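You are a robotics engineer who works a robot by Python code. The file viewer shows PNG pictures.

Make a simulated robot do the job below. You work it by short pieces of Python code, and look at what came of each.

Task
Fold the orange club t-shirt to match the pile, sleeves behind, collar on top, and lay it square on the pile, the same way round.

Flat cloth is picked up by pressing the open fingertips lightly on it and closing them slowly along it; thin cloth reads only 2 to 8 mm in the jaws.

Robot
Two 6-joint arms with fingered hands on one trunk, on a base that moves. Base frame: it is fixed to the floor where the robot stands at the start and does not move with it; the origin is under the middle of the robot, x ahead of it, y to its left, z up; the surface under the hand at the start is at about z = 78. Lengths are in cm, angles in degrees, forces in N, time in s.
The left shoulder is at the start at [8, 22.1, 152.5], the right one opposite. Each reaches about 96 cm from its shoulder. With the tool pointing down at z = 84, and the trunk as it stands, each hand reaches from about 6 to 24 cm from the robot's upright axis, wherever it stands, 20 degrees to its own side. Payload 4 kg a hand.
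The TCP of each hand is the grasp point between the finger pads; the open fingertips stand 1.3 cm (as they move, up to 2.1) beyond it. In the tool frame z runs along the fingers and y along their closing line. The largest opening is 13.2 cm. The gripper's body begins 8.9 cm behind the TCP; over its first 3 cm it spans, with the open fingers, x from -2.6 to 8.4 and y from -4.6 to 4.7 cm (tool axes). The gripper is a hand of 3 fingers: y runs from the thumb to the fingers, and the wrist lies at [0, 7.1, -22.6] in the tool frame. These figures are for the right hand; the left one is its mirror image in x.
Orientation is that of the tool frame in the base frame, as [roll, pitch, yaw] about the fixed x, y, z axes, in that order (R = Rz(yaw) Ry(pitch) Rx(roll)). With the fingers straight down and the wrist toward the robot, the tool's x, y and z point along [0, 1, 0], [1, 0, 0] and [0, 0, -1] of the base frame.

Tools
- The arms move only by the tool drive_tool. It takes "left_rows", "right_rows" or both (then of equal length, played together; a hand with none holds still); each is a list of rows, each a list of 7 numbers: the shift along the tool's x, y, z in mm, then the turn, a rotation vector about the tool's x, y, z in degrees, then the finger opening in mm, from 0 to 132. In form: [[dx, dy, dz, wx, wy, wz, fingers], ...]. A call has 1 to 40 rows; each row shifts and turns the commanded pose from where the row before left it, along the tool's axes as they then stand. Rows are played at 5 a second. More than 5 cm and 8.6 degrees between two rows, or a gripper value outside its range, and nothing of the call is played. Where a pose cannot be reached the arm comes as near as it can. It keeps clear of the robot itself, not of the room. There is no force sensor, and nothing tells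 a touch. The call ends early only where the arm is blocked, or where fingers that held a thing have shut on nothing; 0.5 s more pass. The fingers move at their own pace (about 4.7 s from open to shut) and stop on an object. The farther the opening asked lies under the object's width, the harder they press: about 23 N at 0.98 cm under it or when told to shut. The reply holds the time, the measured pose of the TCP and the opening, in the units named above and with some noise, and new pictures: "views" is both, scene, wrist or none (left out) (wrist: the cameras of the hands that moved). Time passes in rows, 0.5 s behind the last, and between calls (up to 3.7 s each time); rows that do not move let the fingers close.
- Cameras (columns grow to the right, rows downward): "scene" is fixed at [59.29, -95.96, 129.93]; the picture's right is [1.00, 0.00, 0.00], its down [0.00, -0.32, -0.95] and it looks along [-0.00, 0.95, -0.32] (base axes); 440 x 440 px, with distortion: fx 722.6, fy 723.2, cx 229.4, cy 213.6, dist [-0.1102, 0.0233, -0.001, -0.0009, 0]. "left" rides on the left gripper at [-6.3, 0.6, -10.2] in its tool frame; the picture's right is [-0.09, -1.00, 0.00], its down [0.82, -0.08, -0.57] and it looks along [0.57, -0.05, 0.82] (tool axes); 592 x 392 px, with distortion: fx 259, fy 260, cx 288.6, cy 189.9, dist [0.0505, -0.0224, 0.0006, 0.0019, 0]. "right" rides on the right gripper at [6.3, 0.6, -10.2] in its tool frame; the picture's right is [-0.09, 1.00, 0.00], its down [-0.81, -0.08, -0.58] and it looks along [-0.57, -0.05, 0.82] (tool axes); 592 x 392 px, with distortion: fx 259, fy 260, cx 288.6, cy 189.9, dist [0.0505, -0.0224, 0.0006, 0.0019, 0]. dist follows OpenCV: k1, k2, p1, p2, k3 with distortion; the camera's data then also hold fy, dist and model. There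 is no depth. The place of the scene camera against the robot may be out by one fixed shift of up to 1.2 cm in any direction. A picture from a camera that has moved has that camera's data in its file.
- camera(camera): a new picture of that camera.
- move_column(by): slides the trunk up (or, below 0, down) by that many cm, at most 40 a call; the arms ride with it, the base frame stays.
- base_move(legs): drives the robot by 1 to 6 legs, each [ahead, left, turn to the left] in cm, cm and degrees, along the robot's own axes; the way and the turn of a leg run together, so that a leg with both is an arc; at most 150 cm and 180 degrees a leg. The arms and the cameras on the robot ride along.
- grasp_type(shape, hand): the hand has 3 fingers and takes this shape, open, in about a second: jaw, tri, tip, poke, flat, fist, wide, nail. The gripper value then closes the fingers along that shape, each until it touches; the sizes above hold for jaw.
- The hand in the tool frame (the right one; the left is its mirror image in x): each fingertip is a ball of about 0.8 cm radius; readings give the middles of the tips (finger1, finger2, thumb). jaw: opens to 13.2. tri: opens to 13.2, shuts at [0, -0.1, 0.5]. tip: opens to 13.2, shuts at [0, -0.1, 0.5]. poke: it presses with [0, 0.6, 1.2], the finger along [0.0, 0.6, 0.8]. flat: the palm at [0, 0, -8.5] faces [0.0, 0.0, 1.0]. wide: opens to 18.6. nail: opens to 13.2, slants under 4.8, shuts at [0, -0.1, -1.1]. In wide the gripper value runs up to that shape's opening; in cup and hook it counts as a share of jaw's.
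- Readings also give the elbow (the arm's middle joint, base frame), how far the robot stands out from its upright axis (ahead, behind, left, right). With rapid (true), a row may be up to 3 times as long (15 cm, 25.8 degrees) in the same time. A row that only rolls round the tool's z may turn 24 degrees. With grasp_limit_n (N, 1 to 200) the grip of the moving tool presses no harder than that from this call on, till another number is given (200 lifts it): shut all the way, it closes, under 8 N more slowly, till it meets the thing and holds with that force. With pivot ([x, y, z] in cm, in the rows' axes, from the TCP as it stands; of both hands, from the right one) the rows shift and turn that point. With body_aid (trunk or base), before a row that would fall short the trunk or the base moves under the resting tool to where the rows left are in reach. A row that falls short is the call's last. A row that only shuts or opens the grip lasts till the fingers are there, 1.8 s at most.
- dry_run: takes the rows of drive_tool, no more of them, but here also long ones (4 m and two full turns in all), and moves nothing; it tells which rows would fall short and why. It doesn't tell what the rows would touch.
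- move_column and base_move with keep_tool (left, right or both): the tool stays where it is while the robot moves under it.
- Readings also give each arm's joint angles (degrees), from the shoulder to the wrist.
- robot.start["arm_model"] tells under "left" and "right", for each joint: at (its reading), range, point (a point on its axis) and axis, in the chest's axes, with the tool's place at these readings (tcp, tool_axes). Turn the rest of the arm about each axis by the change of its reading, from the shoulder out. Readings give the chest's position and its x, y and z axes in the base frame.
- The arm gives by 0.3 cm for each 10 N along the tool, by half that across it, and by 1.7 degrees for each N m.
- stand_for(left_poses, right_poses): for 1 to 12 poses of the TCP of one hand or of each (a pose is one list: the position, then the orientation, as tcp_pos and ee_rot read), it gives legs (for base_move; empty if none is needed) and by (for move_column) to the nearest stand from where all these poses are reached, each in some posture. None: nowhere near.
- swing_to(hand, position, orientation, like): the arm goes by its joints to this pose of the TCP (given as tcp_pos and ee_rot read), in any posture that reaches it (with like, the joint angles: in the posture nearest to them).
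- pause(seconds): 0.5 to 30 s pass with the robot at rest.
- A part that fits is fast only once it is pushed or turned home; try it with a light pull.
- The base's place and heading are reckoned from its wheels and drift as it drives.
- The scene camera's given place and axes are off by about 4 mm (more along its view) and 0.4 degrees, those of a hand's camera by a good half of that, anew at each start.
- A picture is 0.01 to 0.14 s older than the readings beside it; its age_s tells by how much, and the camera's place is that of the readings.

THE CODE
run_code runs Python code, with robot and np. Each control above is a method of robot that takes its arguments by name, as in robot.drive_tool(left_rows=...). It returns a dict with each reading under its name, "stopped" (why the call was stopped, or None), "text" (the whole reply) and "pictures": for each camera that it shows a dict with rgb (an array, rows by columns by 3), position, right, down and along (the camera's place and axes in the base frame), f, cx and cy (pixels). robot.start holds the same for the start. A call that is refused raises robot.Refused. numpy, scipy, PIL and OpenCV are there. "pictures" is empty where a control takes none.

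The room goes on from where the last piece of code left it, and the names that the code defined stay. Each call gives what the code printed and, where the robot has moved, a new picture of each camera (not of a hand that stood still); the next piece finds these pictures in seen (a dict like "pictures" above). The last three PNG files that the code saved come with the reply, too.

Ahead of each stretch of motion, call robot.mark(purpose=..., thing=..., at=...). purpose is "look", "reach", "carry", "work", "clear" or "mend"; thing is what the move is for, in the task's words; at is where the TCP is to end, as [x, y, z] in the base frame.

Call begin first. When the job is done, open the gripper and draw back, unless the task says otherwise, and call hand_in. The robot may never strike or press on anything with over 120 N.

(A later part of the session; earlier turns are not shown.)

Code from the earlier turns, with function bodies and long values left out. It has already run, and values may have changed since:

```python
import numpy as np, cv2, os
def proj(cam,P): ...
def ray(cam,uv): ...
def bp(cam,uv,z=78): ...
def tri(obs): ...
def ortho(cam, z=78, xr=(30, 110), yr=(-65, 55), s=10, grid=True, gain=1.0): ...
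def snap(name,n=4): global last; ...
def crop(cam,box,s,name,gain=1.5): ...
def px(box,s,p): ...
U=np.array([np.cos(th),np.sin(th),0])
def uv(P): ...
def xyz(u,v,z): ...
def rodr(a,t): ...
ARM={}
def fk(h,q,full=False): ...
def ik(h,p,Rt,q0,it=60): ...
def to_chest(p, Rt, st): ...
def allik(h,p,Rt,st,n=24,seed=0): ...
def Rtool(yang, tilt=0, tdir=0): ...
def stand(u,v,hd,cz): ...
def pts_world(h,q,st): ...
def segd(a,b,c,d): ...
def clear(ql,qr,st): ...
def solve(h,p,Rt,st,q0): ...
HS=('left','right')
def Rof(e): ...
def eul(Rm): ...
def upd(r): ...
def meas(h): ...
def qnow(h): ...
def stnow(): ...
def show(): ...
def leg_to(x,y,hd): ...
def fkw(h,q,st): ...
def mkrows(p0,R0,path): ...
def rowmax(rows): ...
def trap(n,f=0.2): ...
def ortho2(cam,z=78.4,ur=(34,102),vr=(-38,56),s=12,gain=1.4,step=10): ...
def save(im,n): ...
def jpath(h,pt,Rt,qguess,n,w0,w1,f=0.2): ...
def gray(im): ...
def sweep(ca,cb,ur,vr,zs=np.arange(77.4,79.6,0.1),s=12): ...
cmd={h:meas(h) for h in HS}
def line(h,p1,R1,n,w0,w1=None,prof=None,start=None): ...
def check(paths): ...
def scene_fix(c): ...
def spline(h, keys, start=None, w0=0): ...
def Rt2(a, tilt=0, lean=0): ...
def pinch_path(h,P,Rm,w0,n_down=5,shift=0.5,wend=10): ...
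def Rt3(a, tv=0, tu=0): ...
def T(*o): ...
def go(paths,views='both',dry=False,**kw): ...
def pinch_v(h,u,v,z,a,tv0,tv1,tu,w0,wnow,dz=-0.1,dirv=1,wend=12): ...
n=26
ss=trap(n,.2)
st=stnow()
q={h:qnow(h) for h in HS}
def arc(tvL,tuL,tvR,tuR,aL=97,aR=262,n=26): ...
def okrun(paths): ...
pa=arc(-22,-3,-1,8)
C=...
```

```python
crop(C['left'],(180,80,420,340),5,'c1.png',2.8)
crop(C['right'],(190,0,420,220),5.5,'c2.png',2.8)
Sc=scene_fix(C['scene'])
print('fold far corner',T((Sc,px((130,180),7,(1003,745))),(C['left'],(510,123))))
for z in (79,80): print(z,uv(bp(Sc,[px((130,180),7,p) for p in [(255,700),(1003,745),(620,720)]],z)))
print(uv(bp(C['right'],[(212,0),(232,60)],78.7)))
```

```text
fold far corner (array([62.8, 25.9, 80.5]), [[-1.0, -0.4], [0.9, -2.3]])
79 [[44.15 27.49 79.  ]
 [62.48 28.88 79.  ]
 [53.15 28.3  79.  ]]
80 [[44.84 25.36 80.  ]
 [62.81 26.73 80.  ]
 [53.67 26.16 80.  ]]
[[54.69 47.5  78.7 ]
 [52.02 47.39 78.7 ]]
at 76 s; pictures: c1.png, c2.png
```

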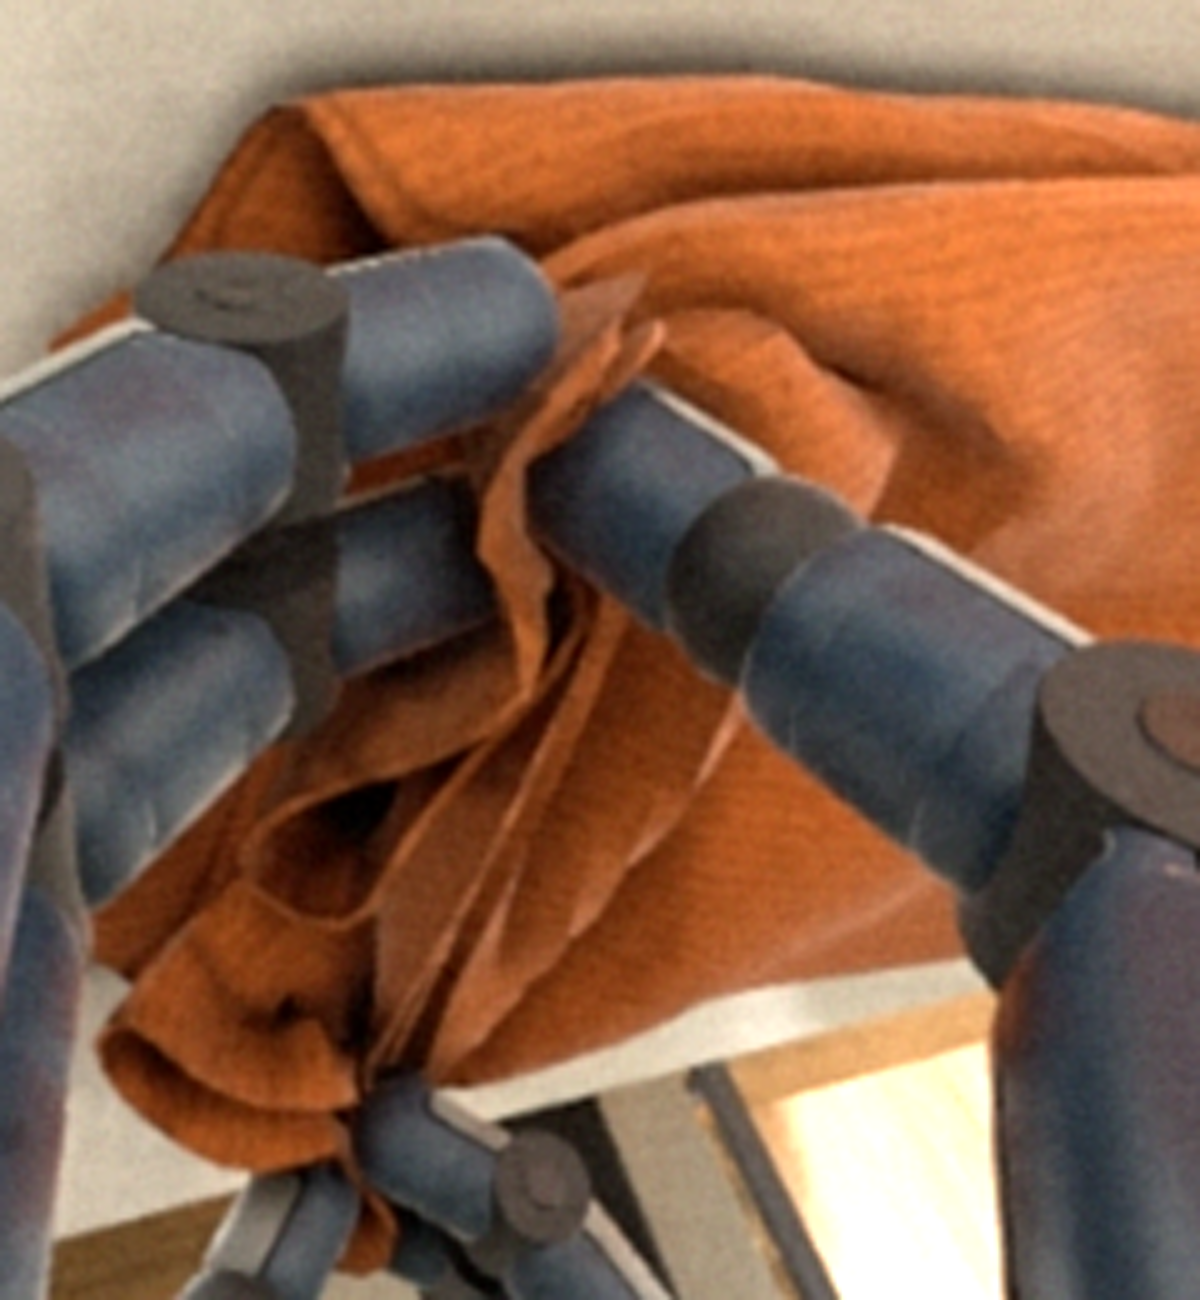

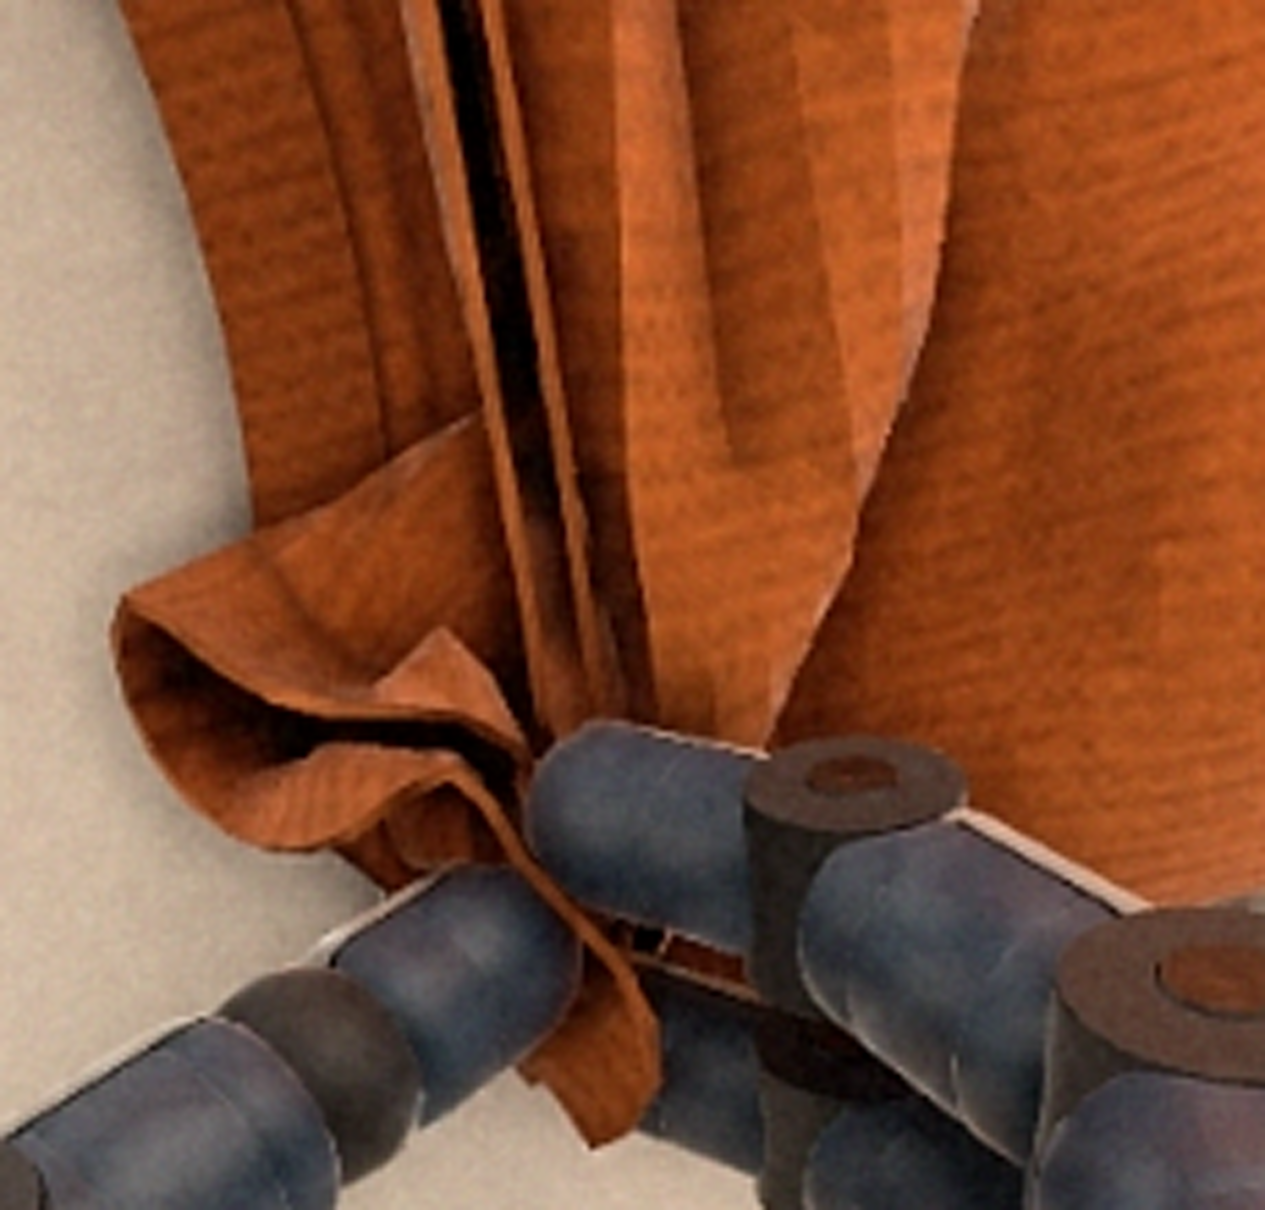

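```python
RL=cmd['left'][1];RR=cmd['right'][1]
pa={'left':spline('left',[(2,(60.7,45.6,82.4),RL,0),(3,(60.7,45.6,82.3),RL,12),(6,(60.7,46.3,82.3),RL,28),(10,(60.7,49.3,82.3),RL,34),(14,(60.7,48.5,88),RL,40)]),
    'right':spline('right',[(2,(46.8,45.6,82.4),RR,0),(3,(46.8,45.6,82.3),RR,12),(6,(46.8,46.3,82.3),RR,28),(10,(46.8,49.3,82.3),RR,34),(14,(46.8,47.5,88),RR,40)])}
check(pa)
if okrun(pa):
    robot.mark(purpose='clear',thing='orange club t-shirt',at=pa['left'][-1][0].tolist())
    r=go(pa)
    C={k:snap(k,5) for k in ['scene','left','right']}
    crop(C['scene'],(130,180,330,340),7,'c3.png',2.6)
    save(np.hstack([ortho2(C['left'],80.5,(38,70),(20,54),20,2.4,5),ortho2(C['right'],80.5,(38,70),(20,54),20,2.4,5)]),'c1.png')
```

```text
ikerr {'left': 0.01, 'right': 0.02} margin {'left': 0.8, 'right': 23.2} maxdq {'left': 3.2, 'right': 3.3} clear 0.9 qend {'left': [19.0, 27.0, 84.0, 67.0, -114.0, 108.0], 'right': [-50.0, 25.0, 95.0, 14.0, -81.0, 149.0]}
rows 14 {'left': (19.8, 0.0), 'right': (20.5, 0.0)}
t 79.0 stopped None base [7.15, 22.42, -11.7] chest [7.48, 22.73, 129.0]
left uvz [60.63 48.5  88.03] rot [-158.6, -5.4, 173.2] w 3.91 tips [[-1.2, 2.78, 0.59], [1.17, 2.81, 0.52], [0.01, -2.92, 0.41]] q [  18.2   27.3   84.5   67.3 -113.9  108.7]
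right uvz [46.62 47.49 87.89] rot [-180.0, -8.1, -20.3] w 4.0 tips [[1.2, 2.77, 0.54], [-1.17, 2.79, 0.48], [0.03, -2.89, 0.32]] q [-50.1  24.4  95.8  14.  -81.7 148.6]
left meas-cmd [-0.07  0.    0.03] [ 0.2 -0.   0.2]
right meas-cmd [-0.18 -0.01 -0.11] [-0.1  0.   0. ]
at 79 s; pictures: scene, right, left, c3.png, c1.png
```

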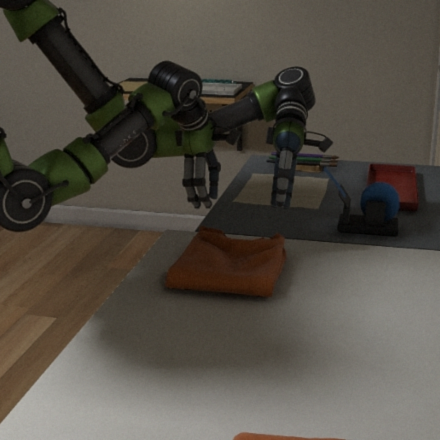

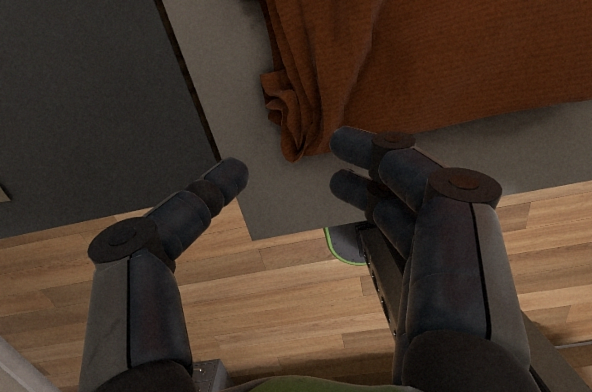

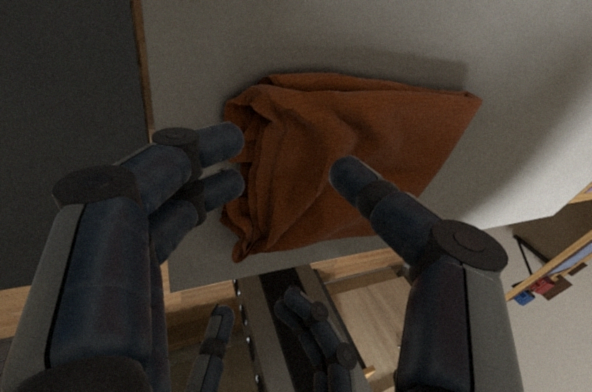

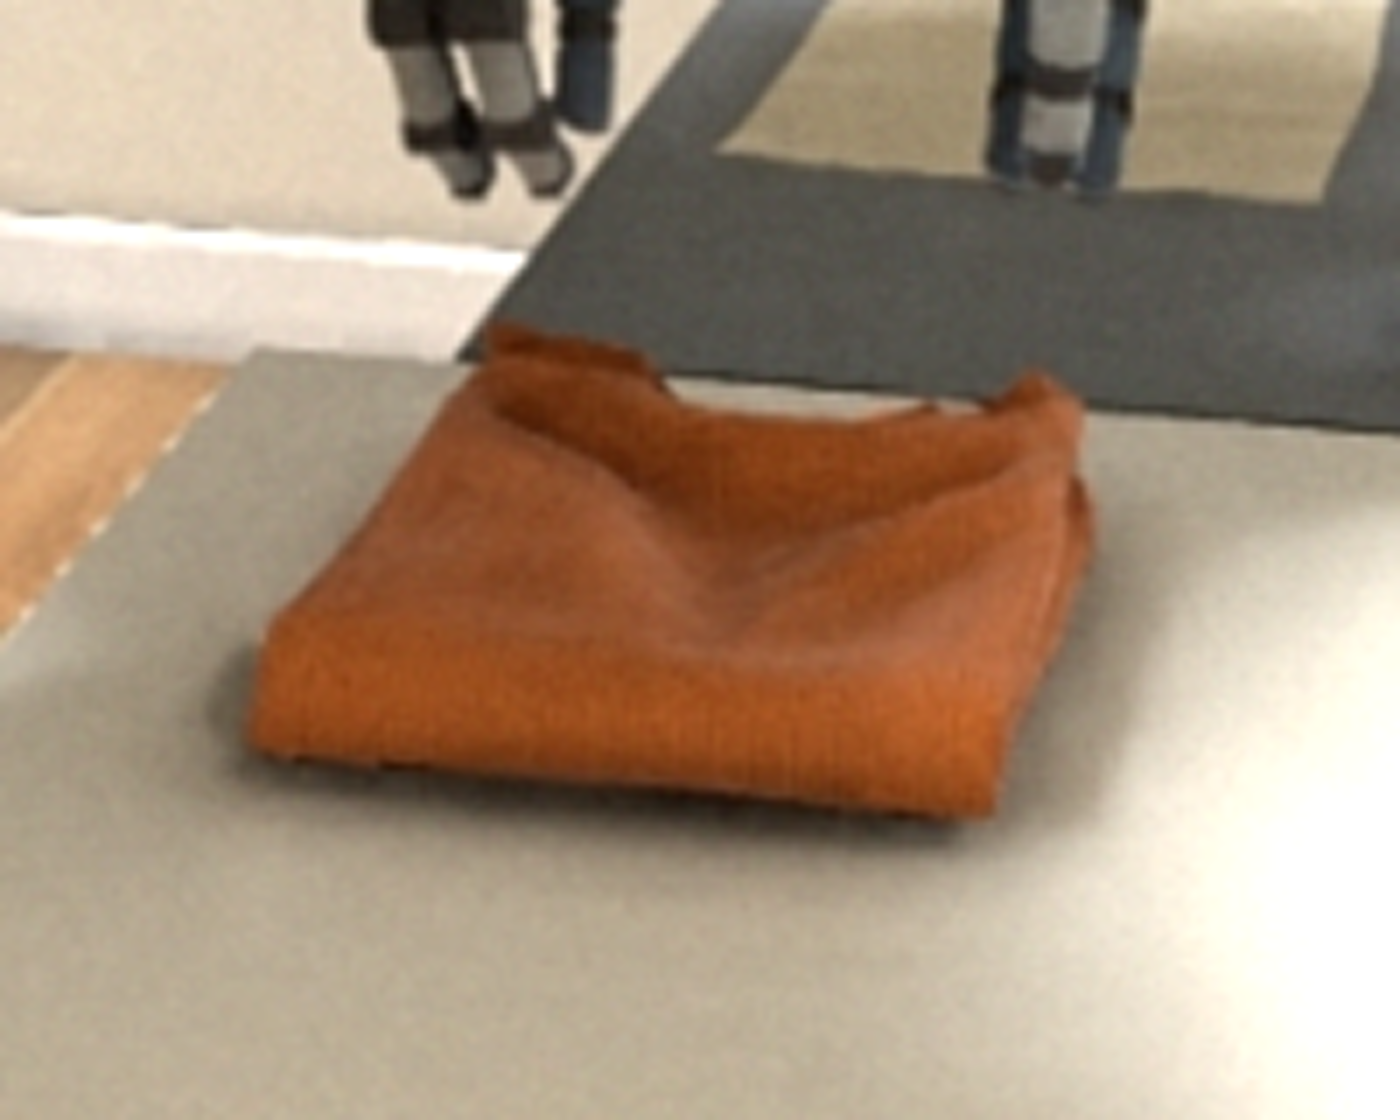

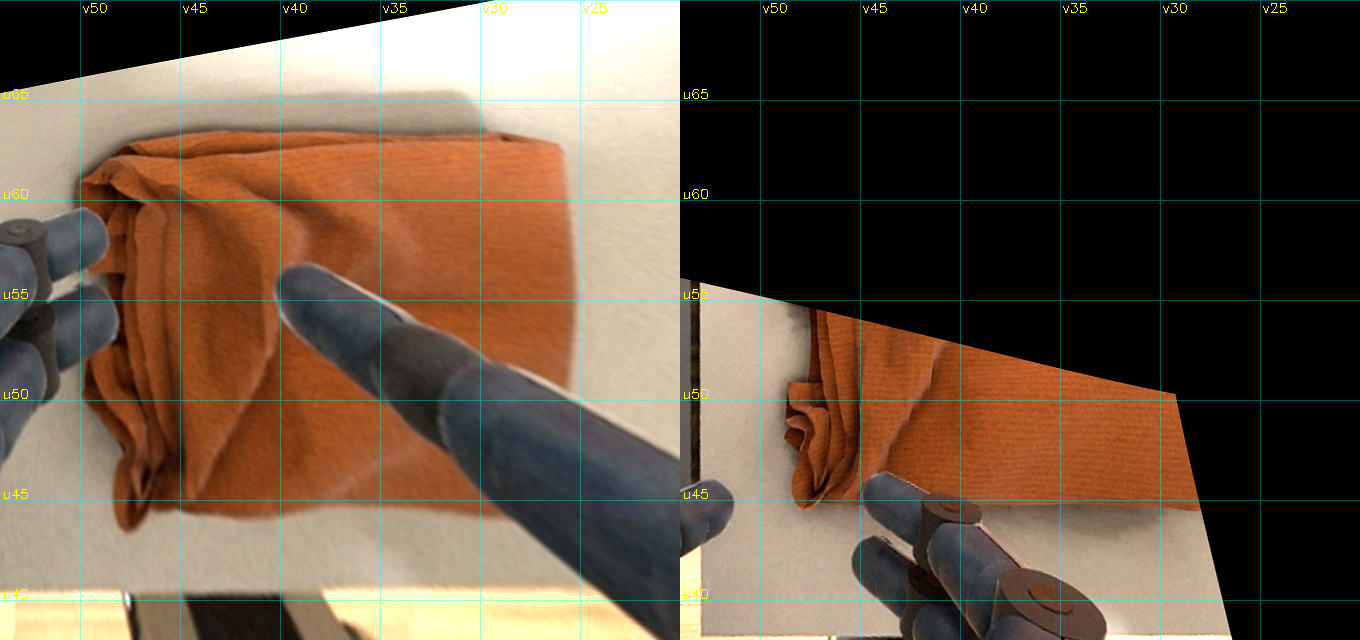

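```python
ZZ=np.array([0,0,1.])
def pair(c,rho,tv,par):
    Rz=rodr(ZZ,np.radians(rho)); c=xyz(*c); hw=par['hw']
    return {'left':(c+Rz@U*hw,Rz@Rt3(par['aL'],tv,par['tuL'])),'right':(c-Rz@U*hw,Rz@Rt3(par['aR'],tv,par['tuR']))}
def evalseq(seq,st,par,q=None,verbose=False):
    q=dict(q) if q else {'left':np.array([0,40,60,20,-60,150.]),'right':np.array([-15,40,60,20,-100,30.])}
    worst=0;mg=99;cl=99
    for c,rho,tv in seq:
        P=pair(c,rho,tv,par)
        for h in HS:
            q[h],e=solve(h,*P[h],st,q[h]); worst=max(worst,e)
            m=np.minimum(q[h]-ARM[h]['rng'][:,0],ARM[h]['rng'][:,1]-q[h]); m[2]/=3; mg=min(mg,m.min())
        c_=clear(q['left'],q['right'],st); cl=min(cl,c_)
        if verbose: print(np.round(c,1),round(rho),round(tv),q['left'].round(0),q['right'].round(0),round(c_,1))
    return round(float(worst),2),round(float(mg),1),round(float(cl),1),q
res=[]
for vB in (-28,-33,-38):
 for hB in (0,10):
  for cz in (126,132,138):
   for aL,aR in ((80,260),(72,260),(80,250)):
    par=dict(hw=6.9,aL=aL,aR=aR,tuL=-10,tuR=9)
    seq=[((86,-24.5,104),90,-38),((77,-24.5,94),90,-38),((67.5,-24.5,84),90,-40)]
    e,mg,cl,_=evalseq(seq,stand(4,vB,hB,cz),par)
    res.append((e,-mg,cl,vB,hB,cz,aL,aR))
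for x in sorted(res,key=lambda x:(x[0]>0.05,x[1],x[0]))[:25]: print(x)
```

```text
(0.02, -12.2, 4.6, -33, 0, 138, 72, 260)
(0.02, -11.4, 5.2, -38, 0, 138, 80, 250)
(0.02, -11.4, 5.2, -38, 10, 138, 80, 250)
(0.01, -10.6, 4.6, -33, 0, 138, 80, 260)
(0.01, -10.6, 5.2, -33, 0, 138, 80, 250)
(0.01, -10.5, 5.2, -38, 0, 132, 80, 250)
(0.01, -10.1, 4.6, -38, 0, 138, 80, 260)
(0.01, -10.1, 4.6, -38, 0, 138, 72, 260)
(0.01, -9.4, 4.6, -28, 0, 138, 72, 260)
(0.0, -9.1, 4.6, -38, 10, 138, 72, 260)
(0.02, -9.1, 4.6, -38, 10, 138, 80, 260)
(0.01, -7.6, 5.2, -33, 10, 138, 80, 250)
(0.01, -7.5, 4.6, -38, 0, 132, 80, 260)
(0.01, -7.5, 4.6, -38, 0, 132, 72, 260)
(0.01, -6.1, 5.2, -33, 0, 132, 80, 250)
(0.01, -5.3, 4.6, -33, 10, 138, 80, 260)
(0.02, -5.3, 4.6, -33, 10, 138, 72, 260)
(0.01, -4.9, 5.2, -38, 10, 132, 80, 250)
(0.01, -4.1, 4.6, -33, 0, 132, 80, 260)
(0.01, -4.1, 4.6, -33, 0, 132, 72, 260)
(0.01, -3.8, 5.2, -28, 10, 138, 80, 250)
(0.0, -3.3, 5.2, -38, 0, 126, 80, 250)
(0.01, -2.7, 4.6, -28, 0, 138, 80, 260)
(0.01, -2.7, 5.2, -28, 0, 138, 80, 250)
(0.01, -2.3, 4.6, -28, 10, 138, 80, 260)
at 79 s; pictures: none, as the robot has not moved
```

```python
par=dict(hw=6.8,aL=83,aR=263,tuL=-8,tuR=9)
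stA=stnow(); q={h:qnow(h) for h in HS}
print(evalseq([((53.6,37,87),0,0),((53.6,27,85),0,12),((53.6,27,79.7),0,12),((53.6,28.5,79.7),0,26)],stA,par,q,True)[:3])
q=evalseq([((53.6,37,87),0,0),((53.6,28.5,79.7),0,26)],stA,par,q)[3]
stA2=stA[:3]+(138,)
seq=[((53.6,28.5,88.7),0,26),((55,29.5,97),0,12),((57,30,104),3,0),((61,31,107),20,-12),((66,32,107),45,-24),((71,33.5,107),70,-33),((76,35,107),90,-38)]
print(evalseq(seq,stA2,par,q,True)[:3])
print(evalseq([((76,-24.5,107),90,-38),((87,-24.5,105),90,-38),((77,-24.5,94),90,-38),((67.5,-24.5,84),90,-40)],stand(4,-36,0,138),par,None,True)[:3])
```

```text
[53.6 37.  87. ] 0 0 [  -2.   29.   86.   47. -115.  109.] [-41.  13. 111.  20. -86. 141.] 0.1
[53.6 27.  85. ] 0 12 [ -18.   32.   78.   32. -110.  116.] [-23.  -1. 121.  40. -82. 128.] 3.9
[53.6 27.  79.7] 0 12 [ -18.   31.   72.   31. -104.  111.] [-23.  -4. 114.  41. -75. 122.] 3.9
[53.6 28.5 79.7] 0 26 [ -21.   33.   68.   18. -106.  113.] [-19.  -7. 111.  58. -69. 113.] 3.9
(1.44, 0.0, 0.1)
[53.6 28.5 88.7] 0 26 [ -21.   33.   68.   18. -106.  113.] [-19.  -7. 111.  57. -69. 113.] 3.9
[55.  29.5 97. ] 0 12 [ -15.   35.   79.   33. -115.  115.] [-26.   4. 120.  38. -85. 132.] 2.5
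[ 57  30 104] 3 0 [  -9.   39.   82.   48. -115.  121.] [ -30.   18.  119.   29. -103.  137.] 2.3
[ 61  31 107] 20 -12 [  -1.   39.   85.   55. -105.  129.] [ -29.   29.  110.   29. -115.  121.] 3.5
[ 66  32 107] 45 -24 [  5.  31.  94.  54. -84. 138.] [ -27.   34.   99.   24. -115.   89.] 2.5
[ 71.   33.5 107. ] 70 -33 [  4.  22. 103.  40. -62. 150.] [ -24.   39.   89.   16. -115.   55.] 3.2
[ 76  35 107] 90 -38 [ -0.  20. 104.  15. -47. 169.] [ -21.   46.   73.   13. -115.   27.] 3.8
(5.23, 0.0, 2.3)
[ 76.  -24.5 107. ] 90 -38 [  0.  17. 109.  15. -48. 170.] [ -22.   44.   78.   13. -115.   29.] 3.7
[ 87.  -24.5 105. ] 90 -38 [  0.  31.  82.  18. -37. 165.] [-19.  66.  30.  12. -95.  20.] 3.9
[ 77.  -24.5  94. ] 90 -38 [  0.  12.  93.  23. -28. 159.] [ -22.   39.   64.   12. -101.   24.] 3.9
[ 67.5 -24.5  84. ] 90 -40 [  0.  -4.  94.  50. -14. 131.] [-26.  21.  77.  11. -93.  26.] 3.9
(2.37, 0.0, 3.7)
at 79 s; pictures: none, as the robot has not moved
```

```python
par=dict(hw=6.8,aL=83,aR=263,tuL=-6,tuR=10)
q={h:qnow(h) for h in HS}
e=evalseq([((53.6,38,86.5),0,-8),((53.6,27,85),0,12),((53.6,27,79.7),0,12),((53.6,28.5,79.7),0,26)],stA,par,q,True); print(e[:3]); q=e[3]
for cz in (146,149):
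    print('trunk',cz)
    seq=[((53.6,28.5,79.7+cz-129),0,26),((55,29.5,103),0,10),((58,30,106),8,-4),((62,31,106),25,-16),((67,32,106),48,-27),((72,33.5,106),70,-35),((77,35,106),90,-40)]
    print(evalseq(seq,stA[:3]+(cz,),par,q,True)[:3])
    print(evalseq([((77,-24.5,106),90,-40),((87,-24.5,105),90,-42),((77,-24.5,94),90,-42),((67.5,-24.5,84),90,-40)],stand(4.5,-35,0,cz),par,None,True)[:3])
```

```text
[53.6 38.  86.5] 0 -8 [   2.   27.   86.   54. -115.  106.] [-46.  17. 106.  12. -90. 142.] -0.2
[53.6 27.  85. ] 0 12 [ -18.   31.   80.   32. -110.  115.] [-24.  -2. 121.  39. -81. 127.] 3.7
[53.6 27.  79.7] 0 12 [ -18.   29.   74.   30. -103.  111.] [-24.  -4. 115.  40. -74. 121.] 3.7
[53.6 28.5 79.7] 0 26 [ -22.   32.   70.   17. -105.  113.] [-19.  -7. 112.  57. -68. 112.] 3.7
(0.49, 0.0, -0.2)
trunk 146
[53.6 28.5 96.7] 0 26 [ -22.   32.   70.   17. -105.  113.] [-19.  -7. 112.  57. -68. 112.] 3.7
[ 55.   29.5 103. ] 0 10 [ -14.   32.   80.   34. -111.  113.] [-27.   3. 118.  35. -82. 131.] 3.0
[ 58  30 106] 8 -4 [  -7.   34.   80.   47. -106.  116.] [-30.  14. 113.  28. -98. 127.] 3.7
[ 62  31 106] 25 -16 [  1.  31.  82.  55. -92. 120.] [ -30.   22.  103.   24. -108.  108.] 3.7
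[ 67  32 106] 48 -27 [  5.  23.  89.  55. -71. 127.] [ -27.   27.   93.   18. -113.   79.] 3.7
[ 72.   33.5 106. ] 70 -35 [  4.  17.  94.  46. -49. 137.] [ -24.   33.   83.   14. -111.   50.] 3.7
[ 77  35 106] 90 -40 [ -1.  15.  94.  17. -30. 164.] [ -20.   42.   66.   12. -104.   23.] 3.7
(0.02, 2.3, 3.0)
[ 77.  -24.5 106. ] 90 -40 [ -2.  11.  99.  14. -31. 167.] [ -21.   38.   73.   12. -107.   24.] 3.7
[ 87.  -24.5 105. ] 90 -42 [ -2.  26.  75.  22. -20. 158.] [-18.  58.  33.  11. -86.  16.] 3.7
[ 77.  -24.5  94. ] 90 -42 [ -2.   9.  81.  42. -10. 137.] [-21.  34.  59.  11. -87.  20.] 3.7
[ 67.5 -24.5  84. ] 90 -40 [ -3.  -2.  78. 122.  -8.  57.] [-25.  21.  64.  12. -80.  22.] 3.7
(0.02, 5.0, 3.7)
trunk 149
[53.6 28.5 99.7] 0 26 [ -22.   32.   70.   17. -105.  113.] [-19.  -7. 112.  57. -68. 112.] 3.7
[ 55.   29.5 103. ] 0 10 [ -14.   31.   77.   33. -108.  110.] [-27.   1. 115.  36. -78. 128.] 3.7
[ 58  30 106] 8 -4 [  -7.   33.   77.   47. -104.  113.] [-30.  12. 110.  28. -94. 125.] 3.7
[ 62  31 106] 25 -16 [  1.  29.  79.  55. -90. 117.] [ -30.   20.  101.   24. -104.  106.] 3.7
[ 67  32 106] 48 -27 [  5.  22.  85.  56. -69. 123.] [ -27.   25.   91.   18. -109.   77.] 3.7
[ 72.   33.5 106. ] 70 -35 [  4.  16.  90.  49. -46. 133.] [ -24.   31.   80.   13. -106.   49.] 3.7
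[ 77  35 106] 90 -40 [ -1.  14.  90.  20. -26. 161.] [-20.  41.  62.  12. -99.  22.] 3.7
(0.02, 6.3, 3.7)
[ 77.  -24.5 106. ] 90 -40 [ -2.  10.  95.  16. -27. 164.] [ -21.   37.   70.   12. -103.   23.] 3.7
[ 87.  -24.5 105. ] 90 -42 [ -2.  26.  71.  28. -16. 152.] [-18.  61.  22.  11. -78.  15.] 3.7
[ 77.  -24.5  94. ] 90 -42 [ -2.  10.  75.  70.  -7. 109.] [-21.  35.  52.  11. -82.  19.] 3.7
[ 67.5 -24.5  84. ] 90 -40 [ -3.   0.  70. 146. -12.  33.] [-25.  22.  56.  12. -75.  21.] 3.7
(0.02, 6.7, 3.7)
at 79 s; pictures: none, as the robot has not moved
```

```python
pa={'left':spline('left',[(6,(61,37,86.3),Rt3(90,-8,-1),41),(13,(60.4,27,85),Rt3(83,12,-6),42)],w0=40),
    'right':spline('right',[(6,(46.8,35,86.6),Rt3(262,8,9),41),(13,(46.8,27,85),Rt3(263,12,10),42)],w0=40)}
check(pa)
if okrun(pa):
    robot.mark(purpose='reach',thing='folded orange club t-shirt',at=xyz(60.4,27,79.7).tolist())
    r=go(pa)
    Cp=C
    C={k:snap(k,5) for k in ['scene','left','right']}
    save(np.hstack([ortho2(C['left'],79.6,(38,70),(18,52),20,2.4,5),ortho2(C['right'],79.6,(38,70),(18,52),20,2.4,5)]),'c1.png')
```

```text
ikerr {'left': 0.02, 'right': 0.02} margin {'left': 0.6, 'right': 23.7} maxdq {'left': 3.7, 'right': 4.4} clear 1.3 qend {'left': [-18.0, 31.0, 80.0, 32.0, -110.0, 115.0], 'right': [-24.0, -2.0, 121.0, 39.0, -81.0, 127.0]}
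rows 13 {'left': (25.7, 3.1), 'right': (28.2, 1.5)}
t 83.0 stopped None base [7.15, 22.42, -11.7] chest [7.42, 22.54, 129.0]
left uvz [60.41 27.09 85.03] rot [168.7, -7.2, 162.0] w 4.06 tips [[-1.17, 2.9, 0.55], [1.23, 2.96, 0.51], [0.0, -3.01, 0.38]] q [ -17.9   31.6   80.7   31.5 -109.8  114.9]
right uvz [46.74 26.95 84.94] rot [-167.0, -8.2, -21.2] w 4.15 tips [[1.15, 2.91, 0.5], [-1.2, 2.87, 0.48], [0.0, -2.98, 0.41]] q [-23.2  -1.5 121.4  39.2 -82.  126.7]
left meas-cmd [0.01 0.09 0.03] [-0.  -0.1  0. ]
right meas-cmd [-0.06 -0.05 -0.06] [-0.2  0.1  0.2]
at 83 s; pictures: scene, right, left, c1.png
```

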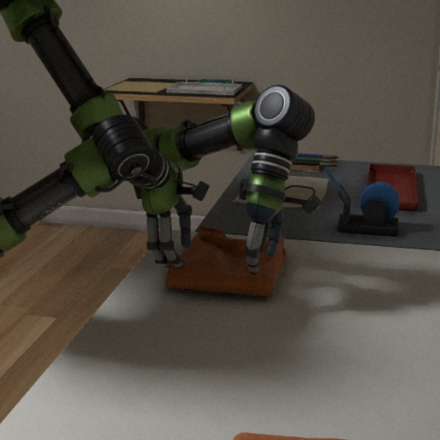

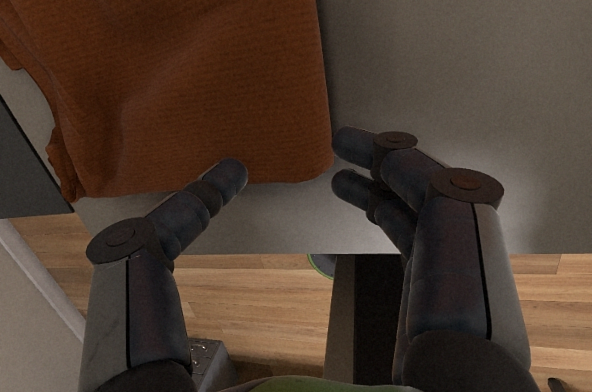

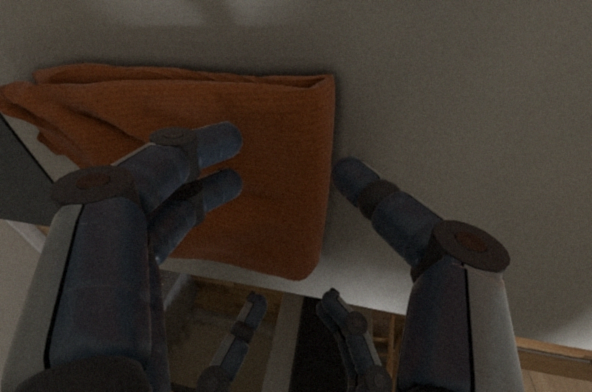

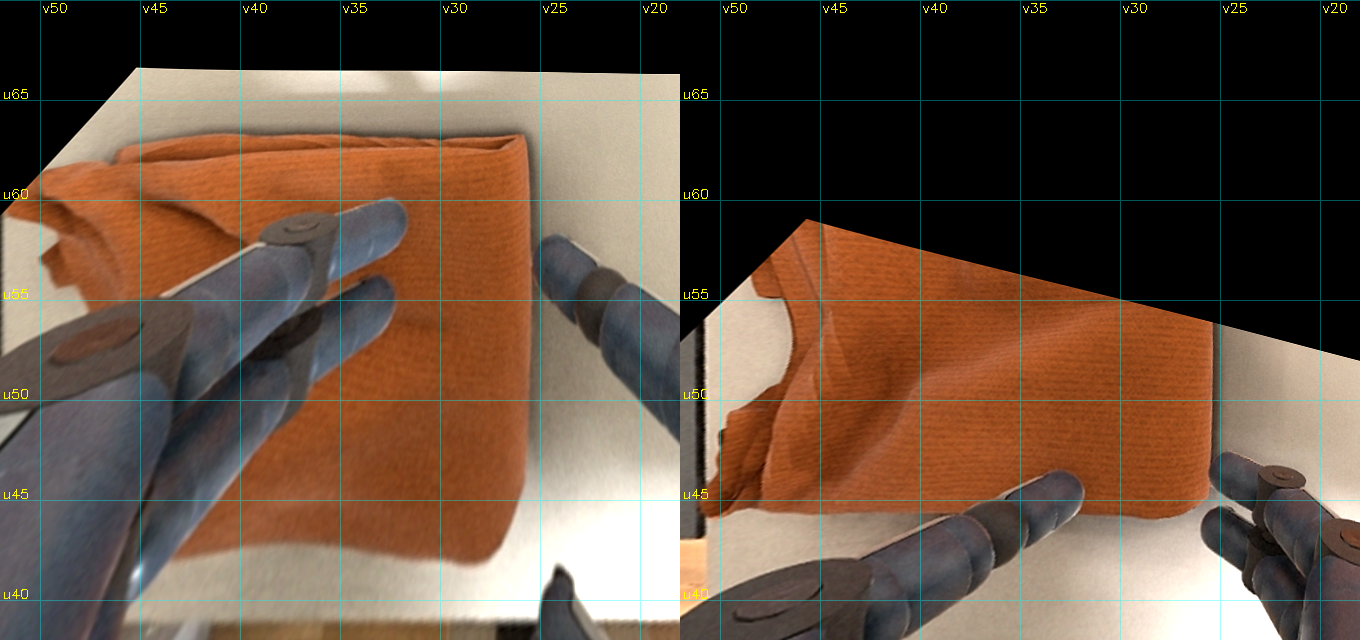

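```python
def pinch_fold(h,u,a,tu,dlt,zmid,w0=42,vin=29.95):
    def pose(w):
        d=w/10+1.7; t=min(26,np.degrees(np.arcsin(dlt/d))); Rm=Rt3(a,t,tu); tz=0.45 if w>18 else 0.35
        mid=xyz(u,vin-d/2*np.cos(np.radians(t)),zmid)
        return mid-tz*Rm[:,2],Rm
    P,Rm=pose(w0)
    out=line(h,P,Rm,6,w0,prof=np.array([.15,.45,.75,.9,.97,1]))
    ws=[w0]+list(np.arange(w0-5,14,-5))+[10,0,0,0]
    for i,w in enumerate(ws):
        we=max(11,w0-(i+0.6)*5)
        out.append((*pose(we),float(w)))
    return out
pa={'left':pinch_fold('left',60.55,83,-6,1.3,79.33),'right':pinch_fold('right',47.1,263,10,1.1,79.38)}
print([uv(p[0]).round(2).tolist() for p in pa['left'][5:]])
check(pa)
if okrun(pa):
    robot.mark(purpose='reach',thing='folded orange club t-shirt',at=pa['left'][-1][0].tolist())
    r=go(pa)
    C={k:snap(k,5) for k in ['scene','left','right']}
    crop(C['right'],(150,20,400,260),4.5,'c1.png',2.6)
    crop(C['left'],(150,50,400,300),4.5,'c2.png',2.8)
    crop(C['scene'],(140,200,310,320),7,'c3.png',2.6)
```

```text
[[60.6, 26.97, 79.77], [60.6, 27.12, 79.77], [60.6, 27.37, 79.76], [60.6, 27.62, 79.76], [60.6, 27.86, 79.75], [60.6, 28.11, 79.75], [60.59, 28.4, 79.65], [60.59, 28.54, 79.64], [60.59, 28.54, 79.64], [60.59, 28.54, 79.64], [60.59, 28.54, 79.64]]
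ikerr {'left': 0.02, 'right': 0.02} margin {'left': 6.2, 'right': 26.7} maxdq {'left': 3.4, 'right': 3.7} clear 3.6 qend {'left': [-22.0, 32.0, 70.0, 17.0, -105.0, 112.0], 'right': [-20.0, -6.0, 112.0, 53.0, -68.0, 114.0]}
rows 16 {'left': (15.7, 3.6), 'right': (15.6, 3.0)}
t 86.9 stopped None base [7.15, 22.42, -11.7] chest [7.33, 22.51, 129.0]
left uvz [60.58 28.45 79.78] rot [154.4, -8.3, 164.0] w 1.33 tips [[-1.19, 1.17, 0.44], [1.19, 1.11, 0.38], [0.0, -1.0, 0.09]] q [ -22.    32.7   69.6   16.8 -105.   112.6]
right uvz [46.92 28.43 79.78] rot [-155.7, -6.6, -22.6] w 1.46 tips [[1.26, 1.1, 0.26], [-1.09, 1.12, 0.29], [0.05, -1.01, 0.1]] q [-19.6  -6.  112.5  53.5 -69.1 113.9]
left meas-cmd [-0.   -0.09  0.14] [ 0.2 -0.2  0.1]
right meas-cmd [-0.12 -0.1   0.08] [-0.1 -0.2  0.2]
at 87 s; pictures: scene, right, left, c1.png, c2.png, c3.png
```

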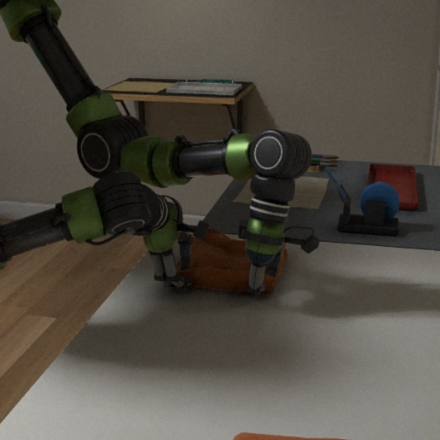

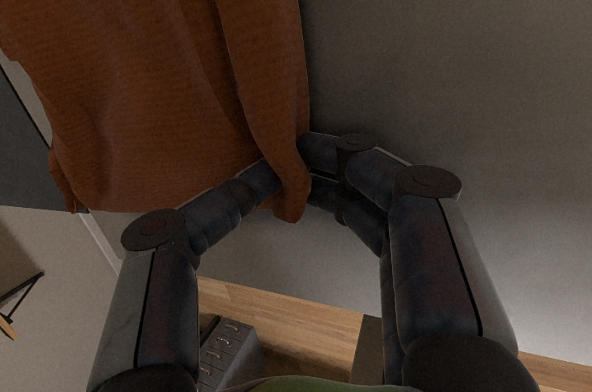

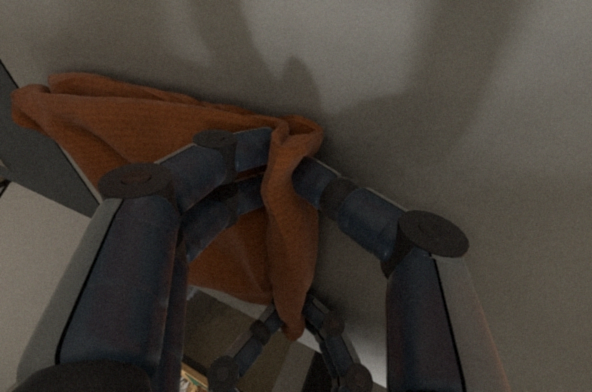

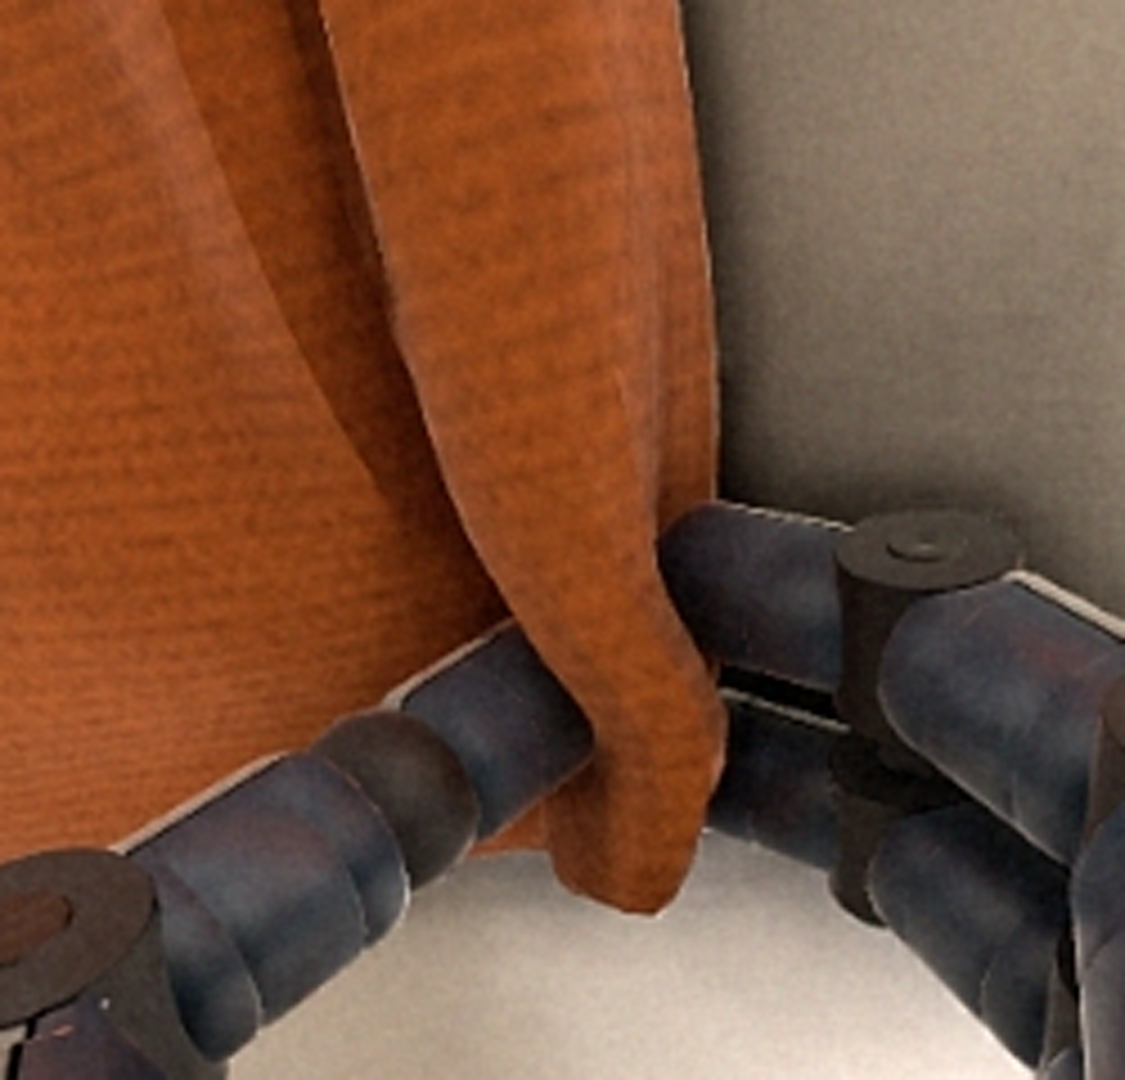

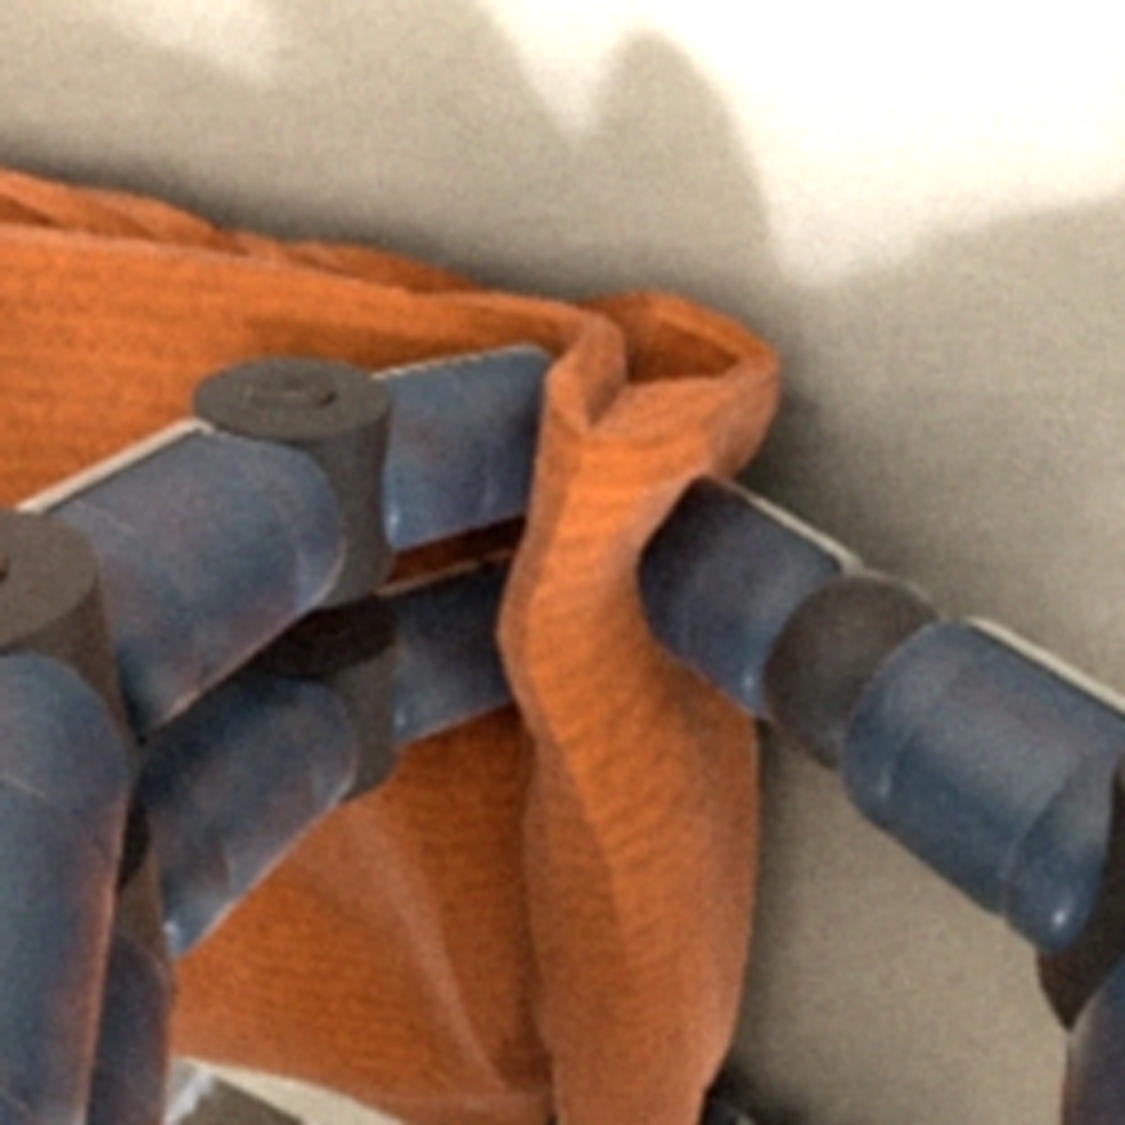

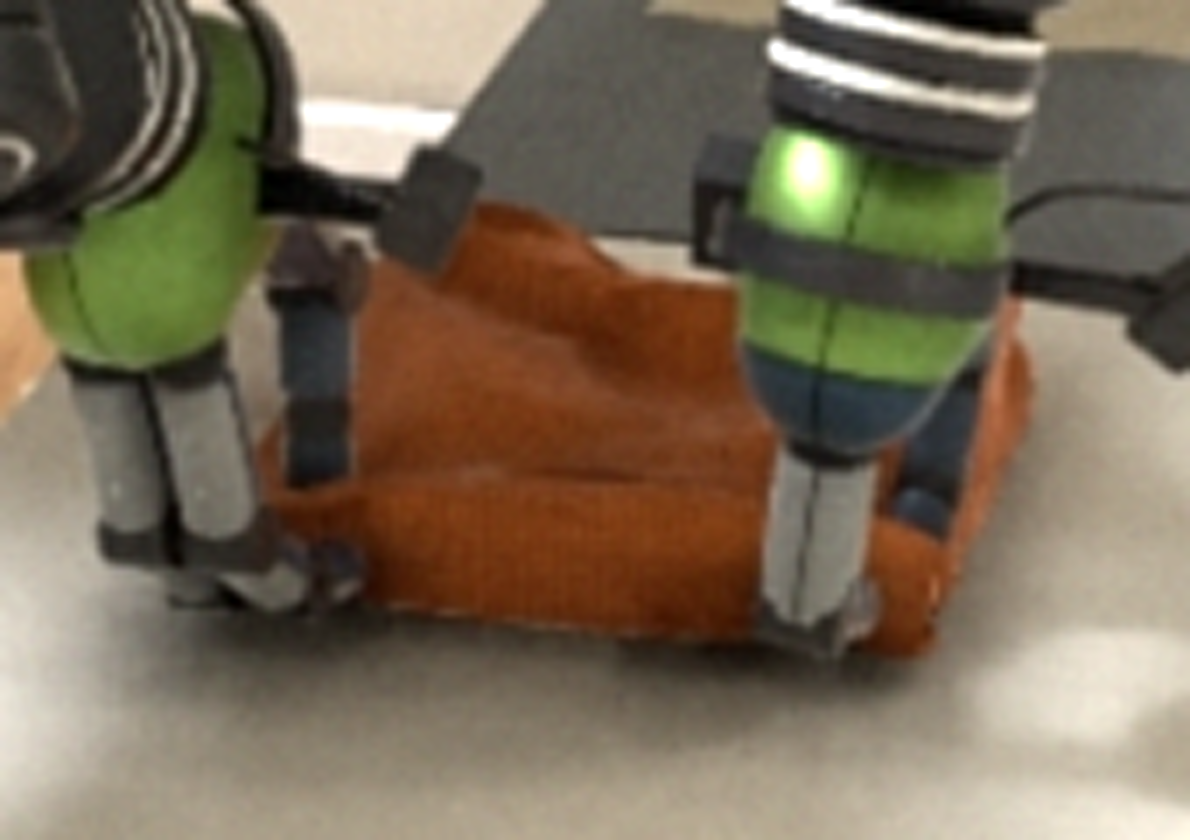

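```python
robot.mark(purpose='carry',thing='folded orange club t-shirt',at=xyz(67.5,-17.7,84).tolist())
r=upd(robot.move_column(by=17)); show()
for h in HS: cmd[h]=meas(h)
C={k:snap(k,4) for k in ['scene']}
crop(C['scene'],(120,100,330,310),6,'c3.png',2.6)
```

```text
t 89.7 stopped None base [7.15, 22.42, -11.7] chest [7.42, 22.51, 145.94]
left uvz [60.56 28.52 96.55] rot [154.6, -8.4, 164.0] w 1.12 tips [[-1.21, 1.05, 0.52], [1.2, 1.18, 0.38], [0.07, -0.97, 0.17]] q [ -21.9   32.5   69.7   17.  -105.   112.6]
right uvz [46.97 28.44 96.54] rot [-155.8, -6.5, -22.5] w 1.27 tips [[1.21, 1.04, 0.36], [-1.18, 1.08, 0.35], [0.05, -1.17, 0.21]] q [-19.6  -6.  112.3  53.5 -69.  113.8]
at 90 s; pictures: scene, right, left, c3.png
```

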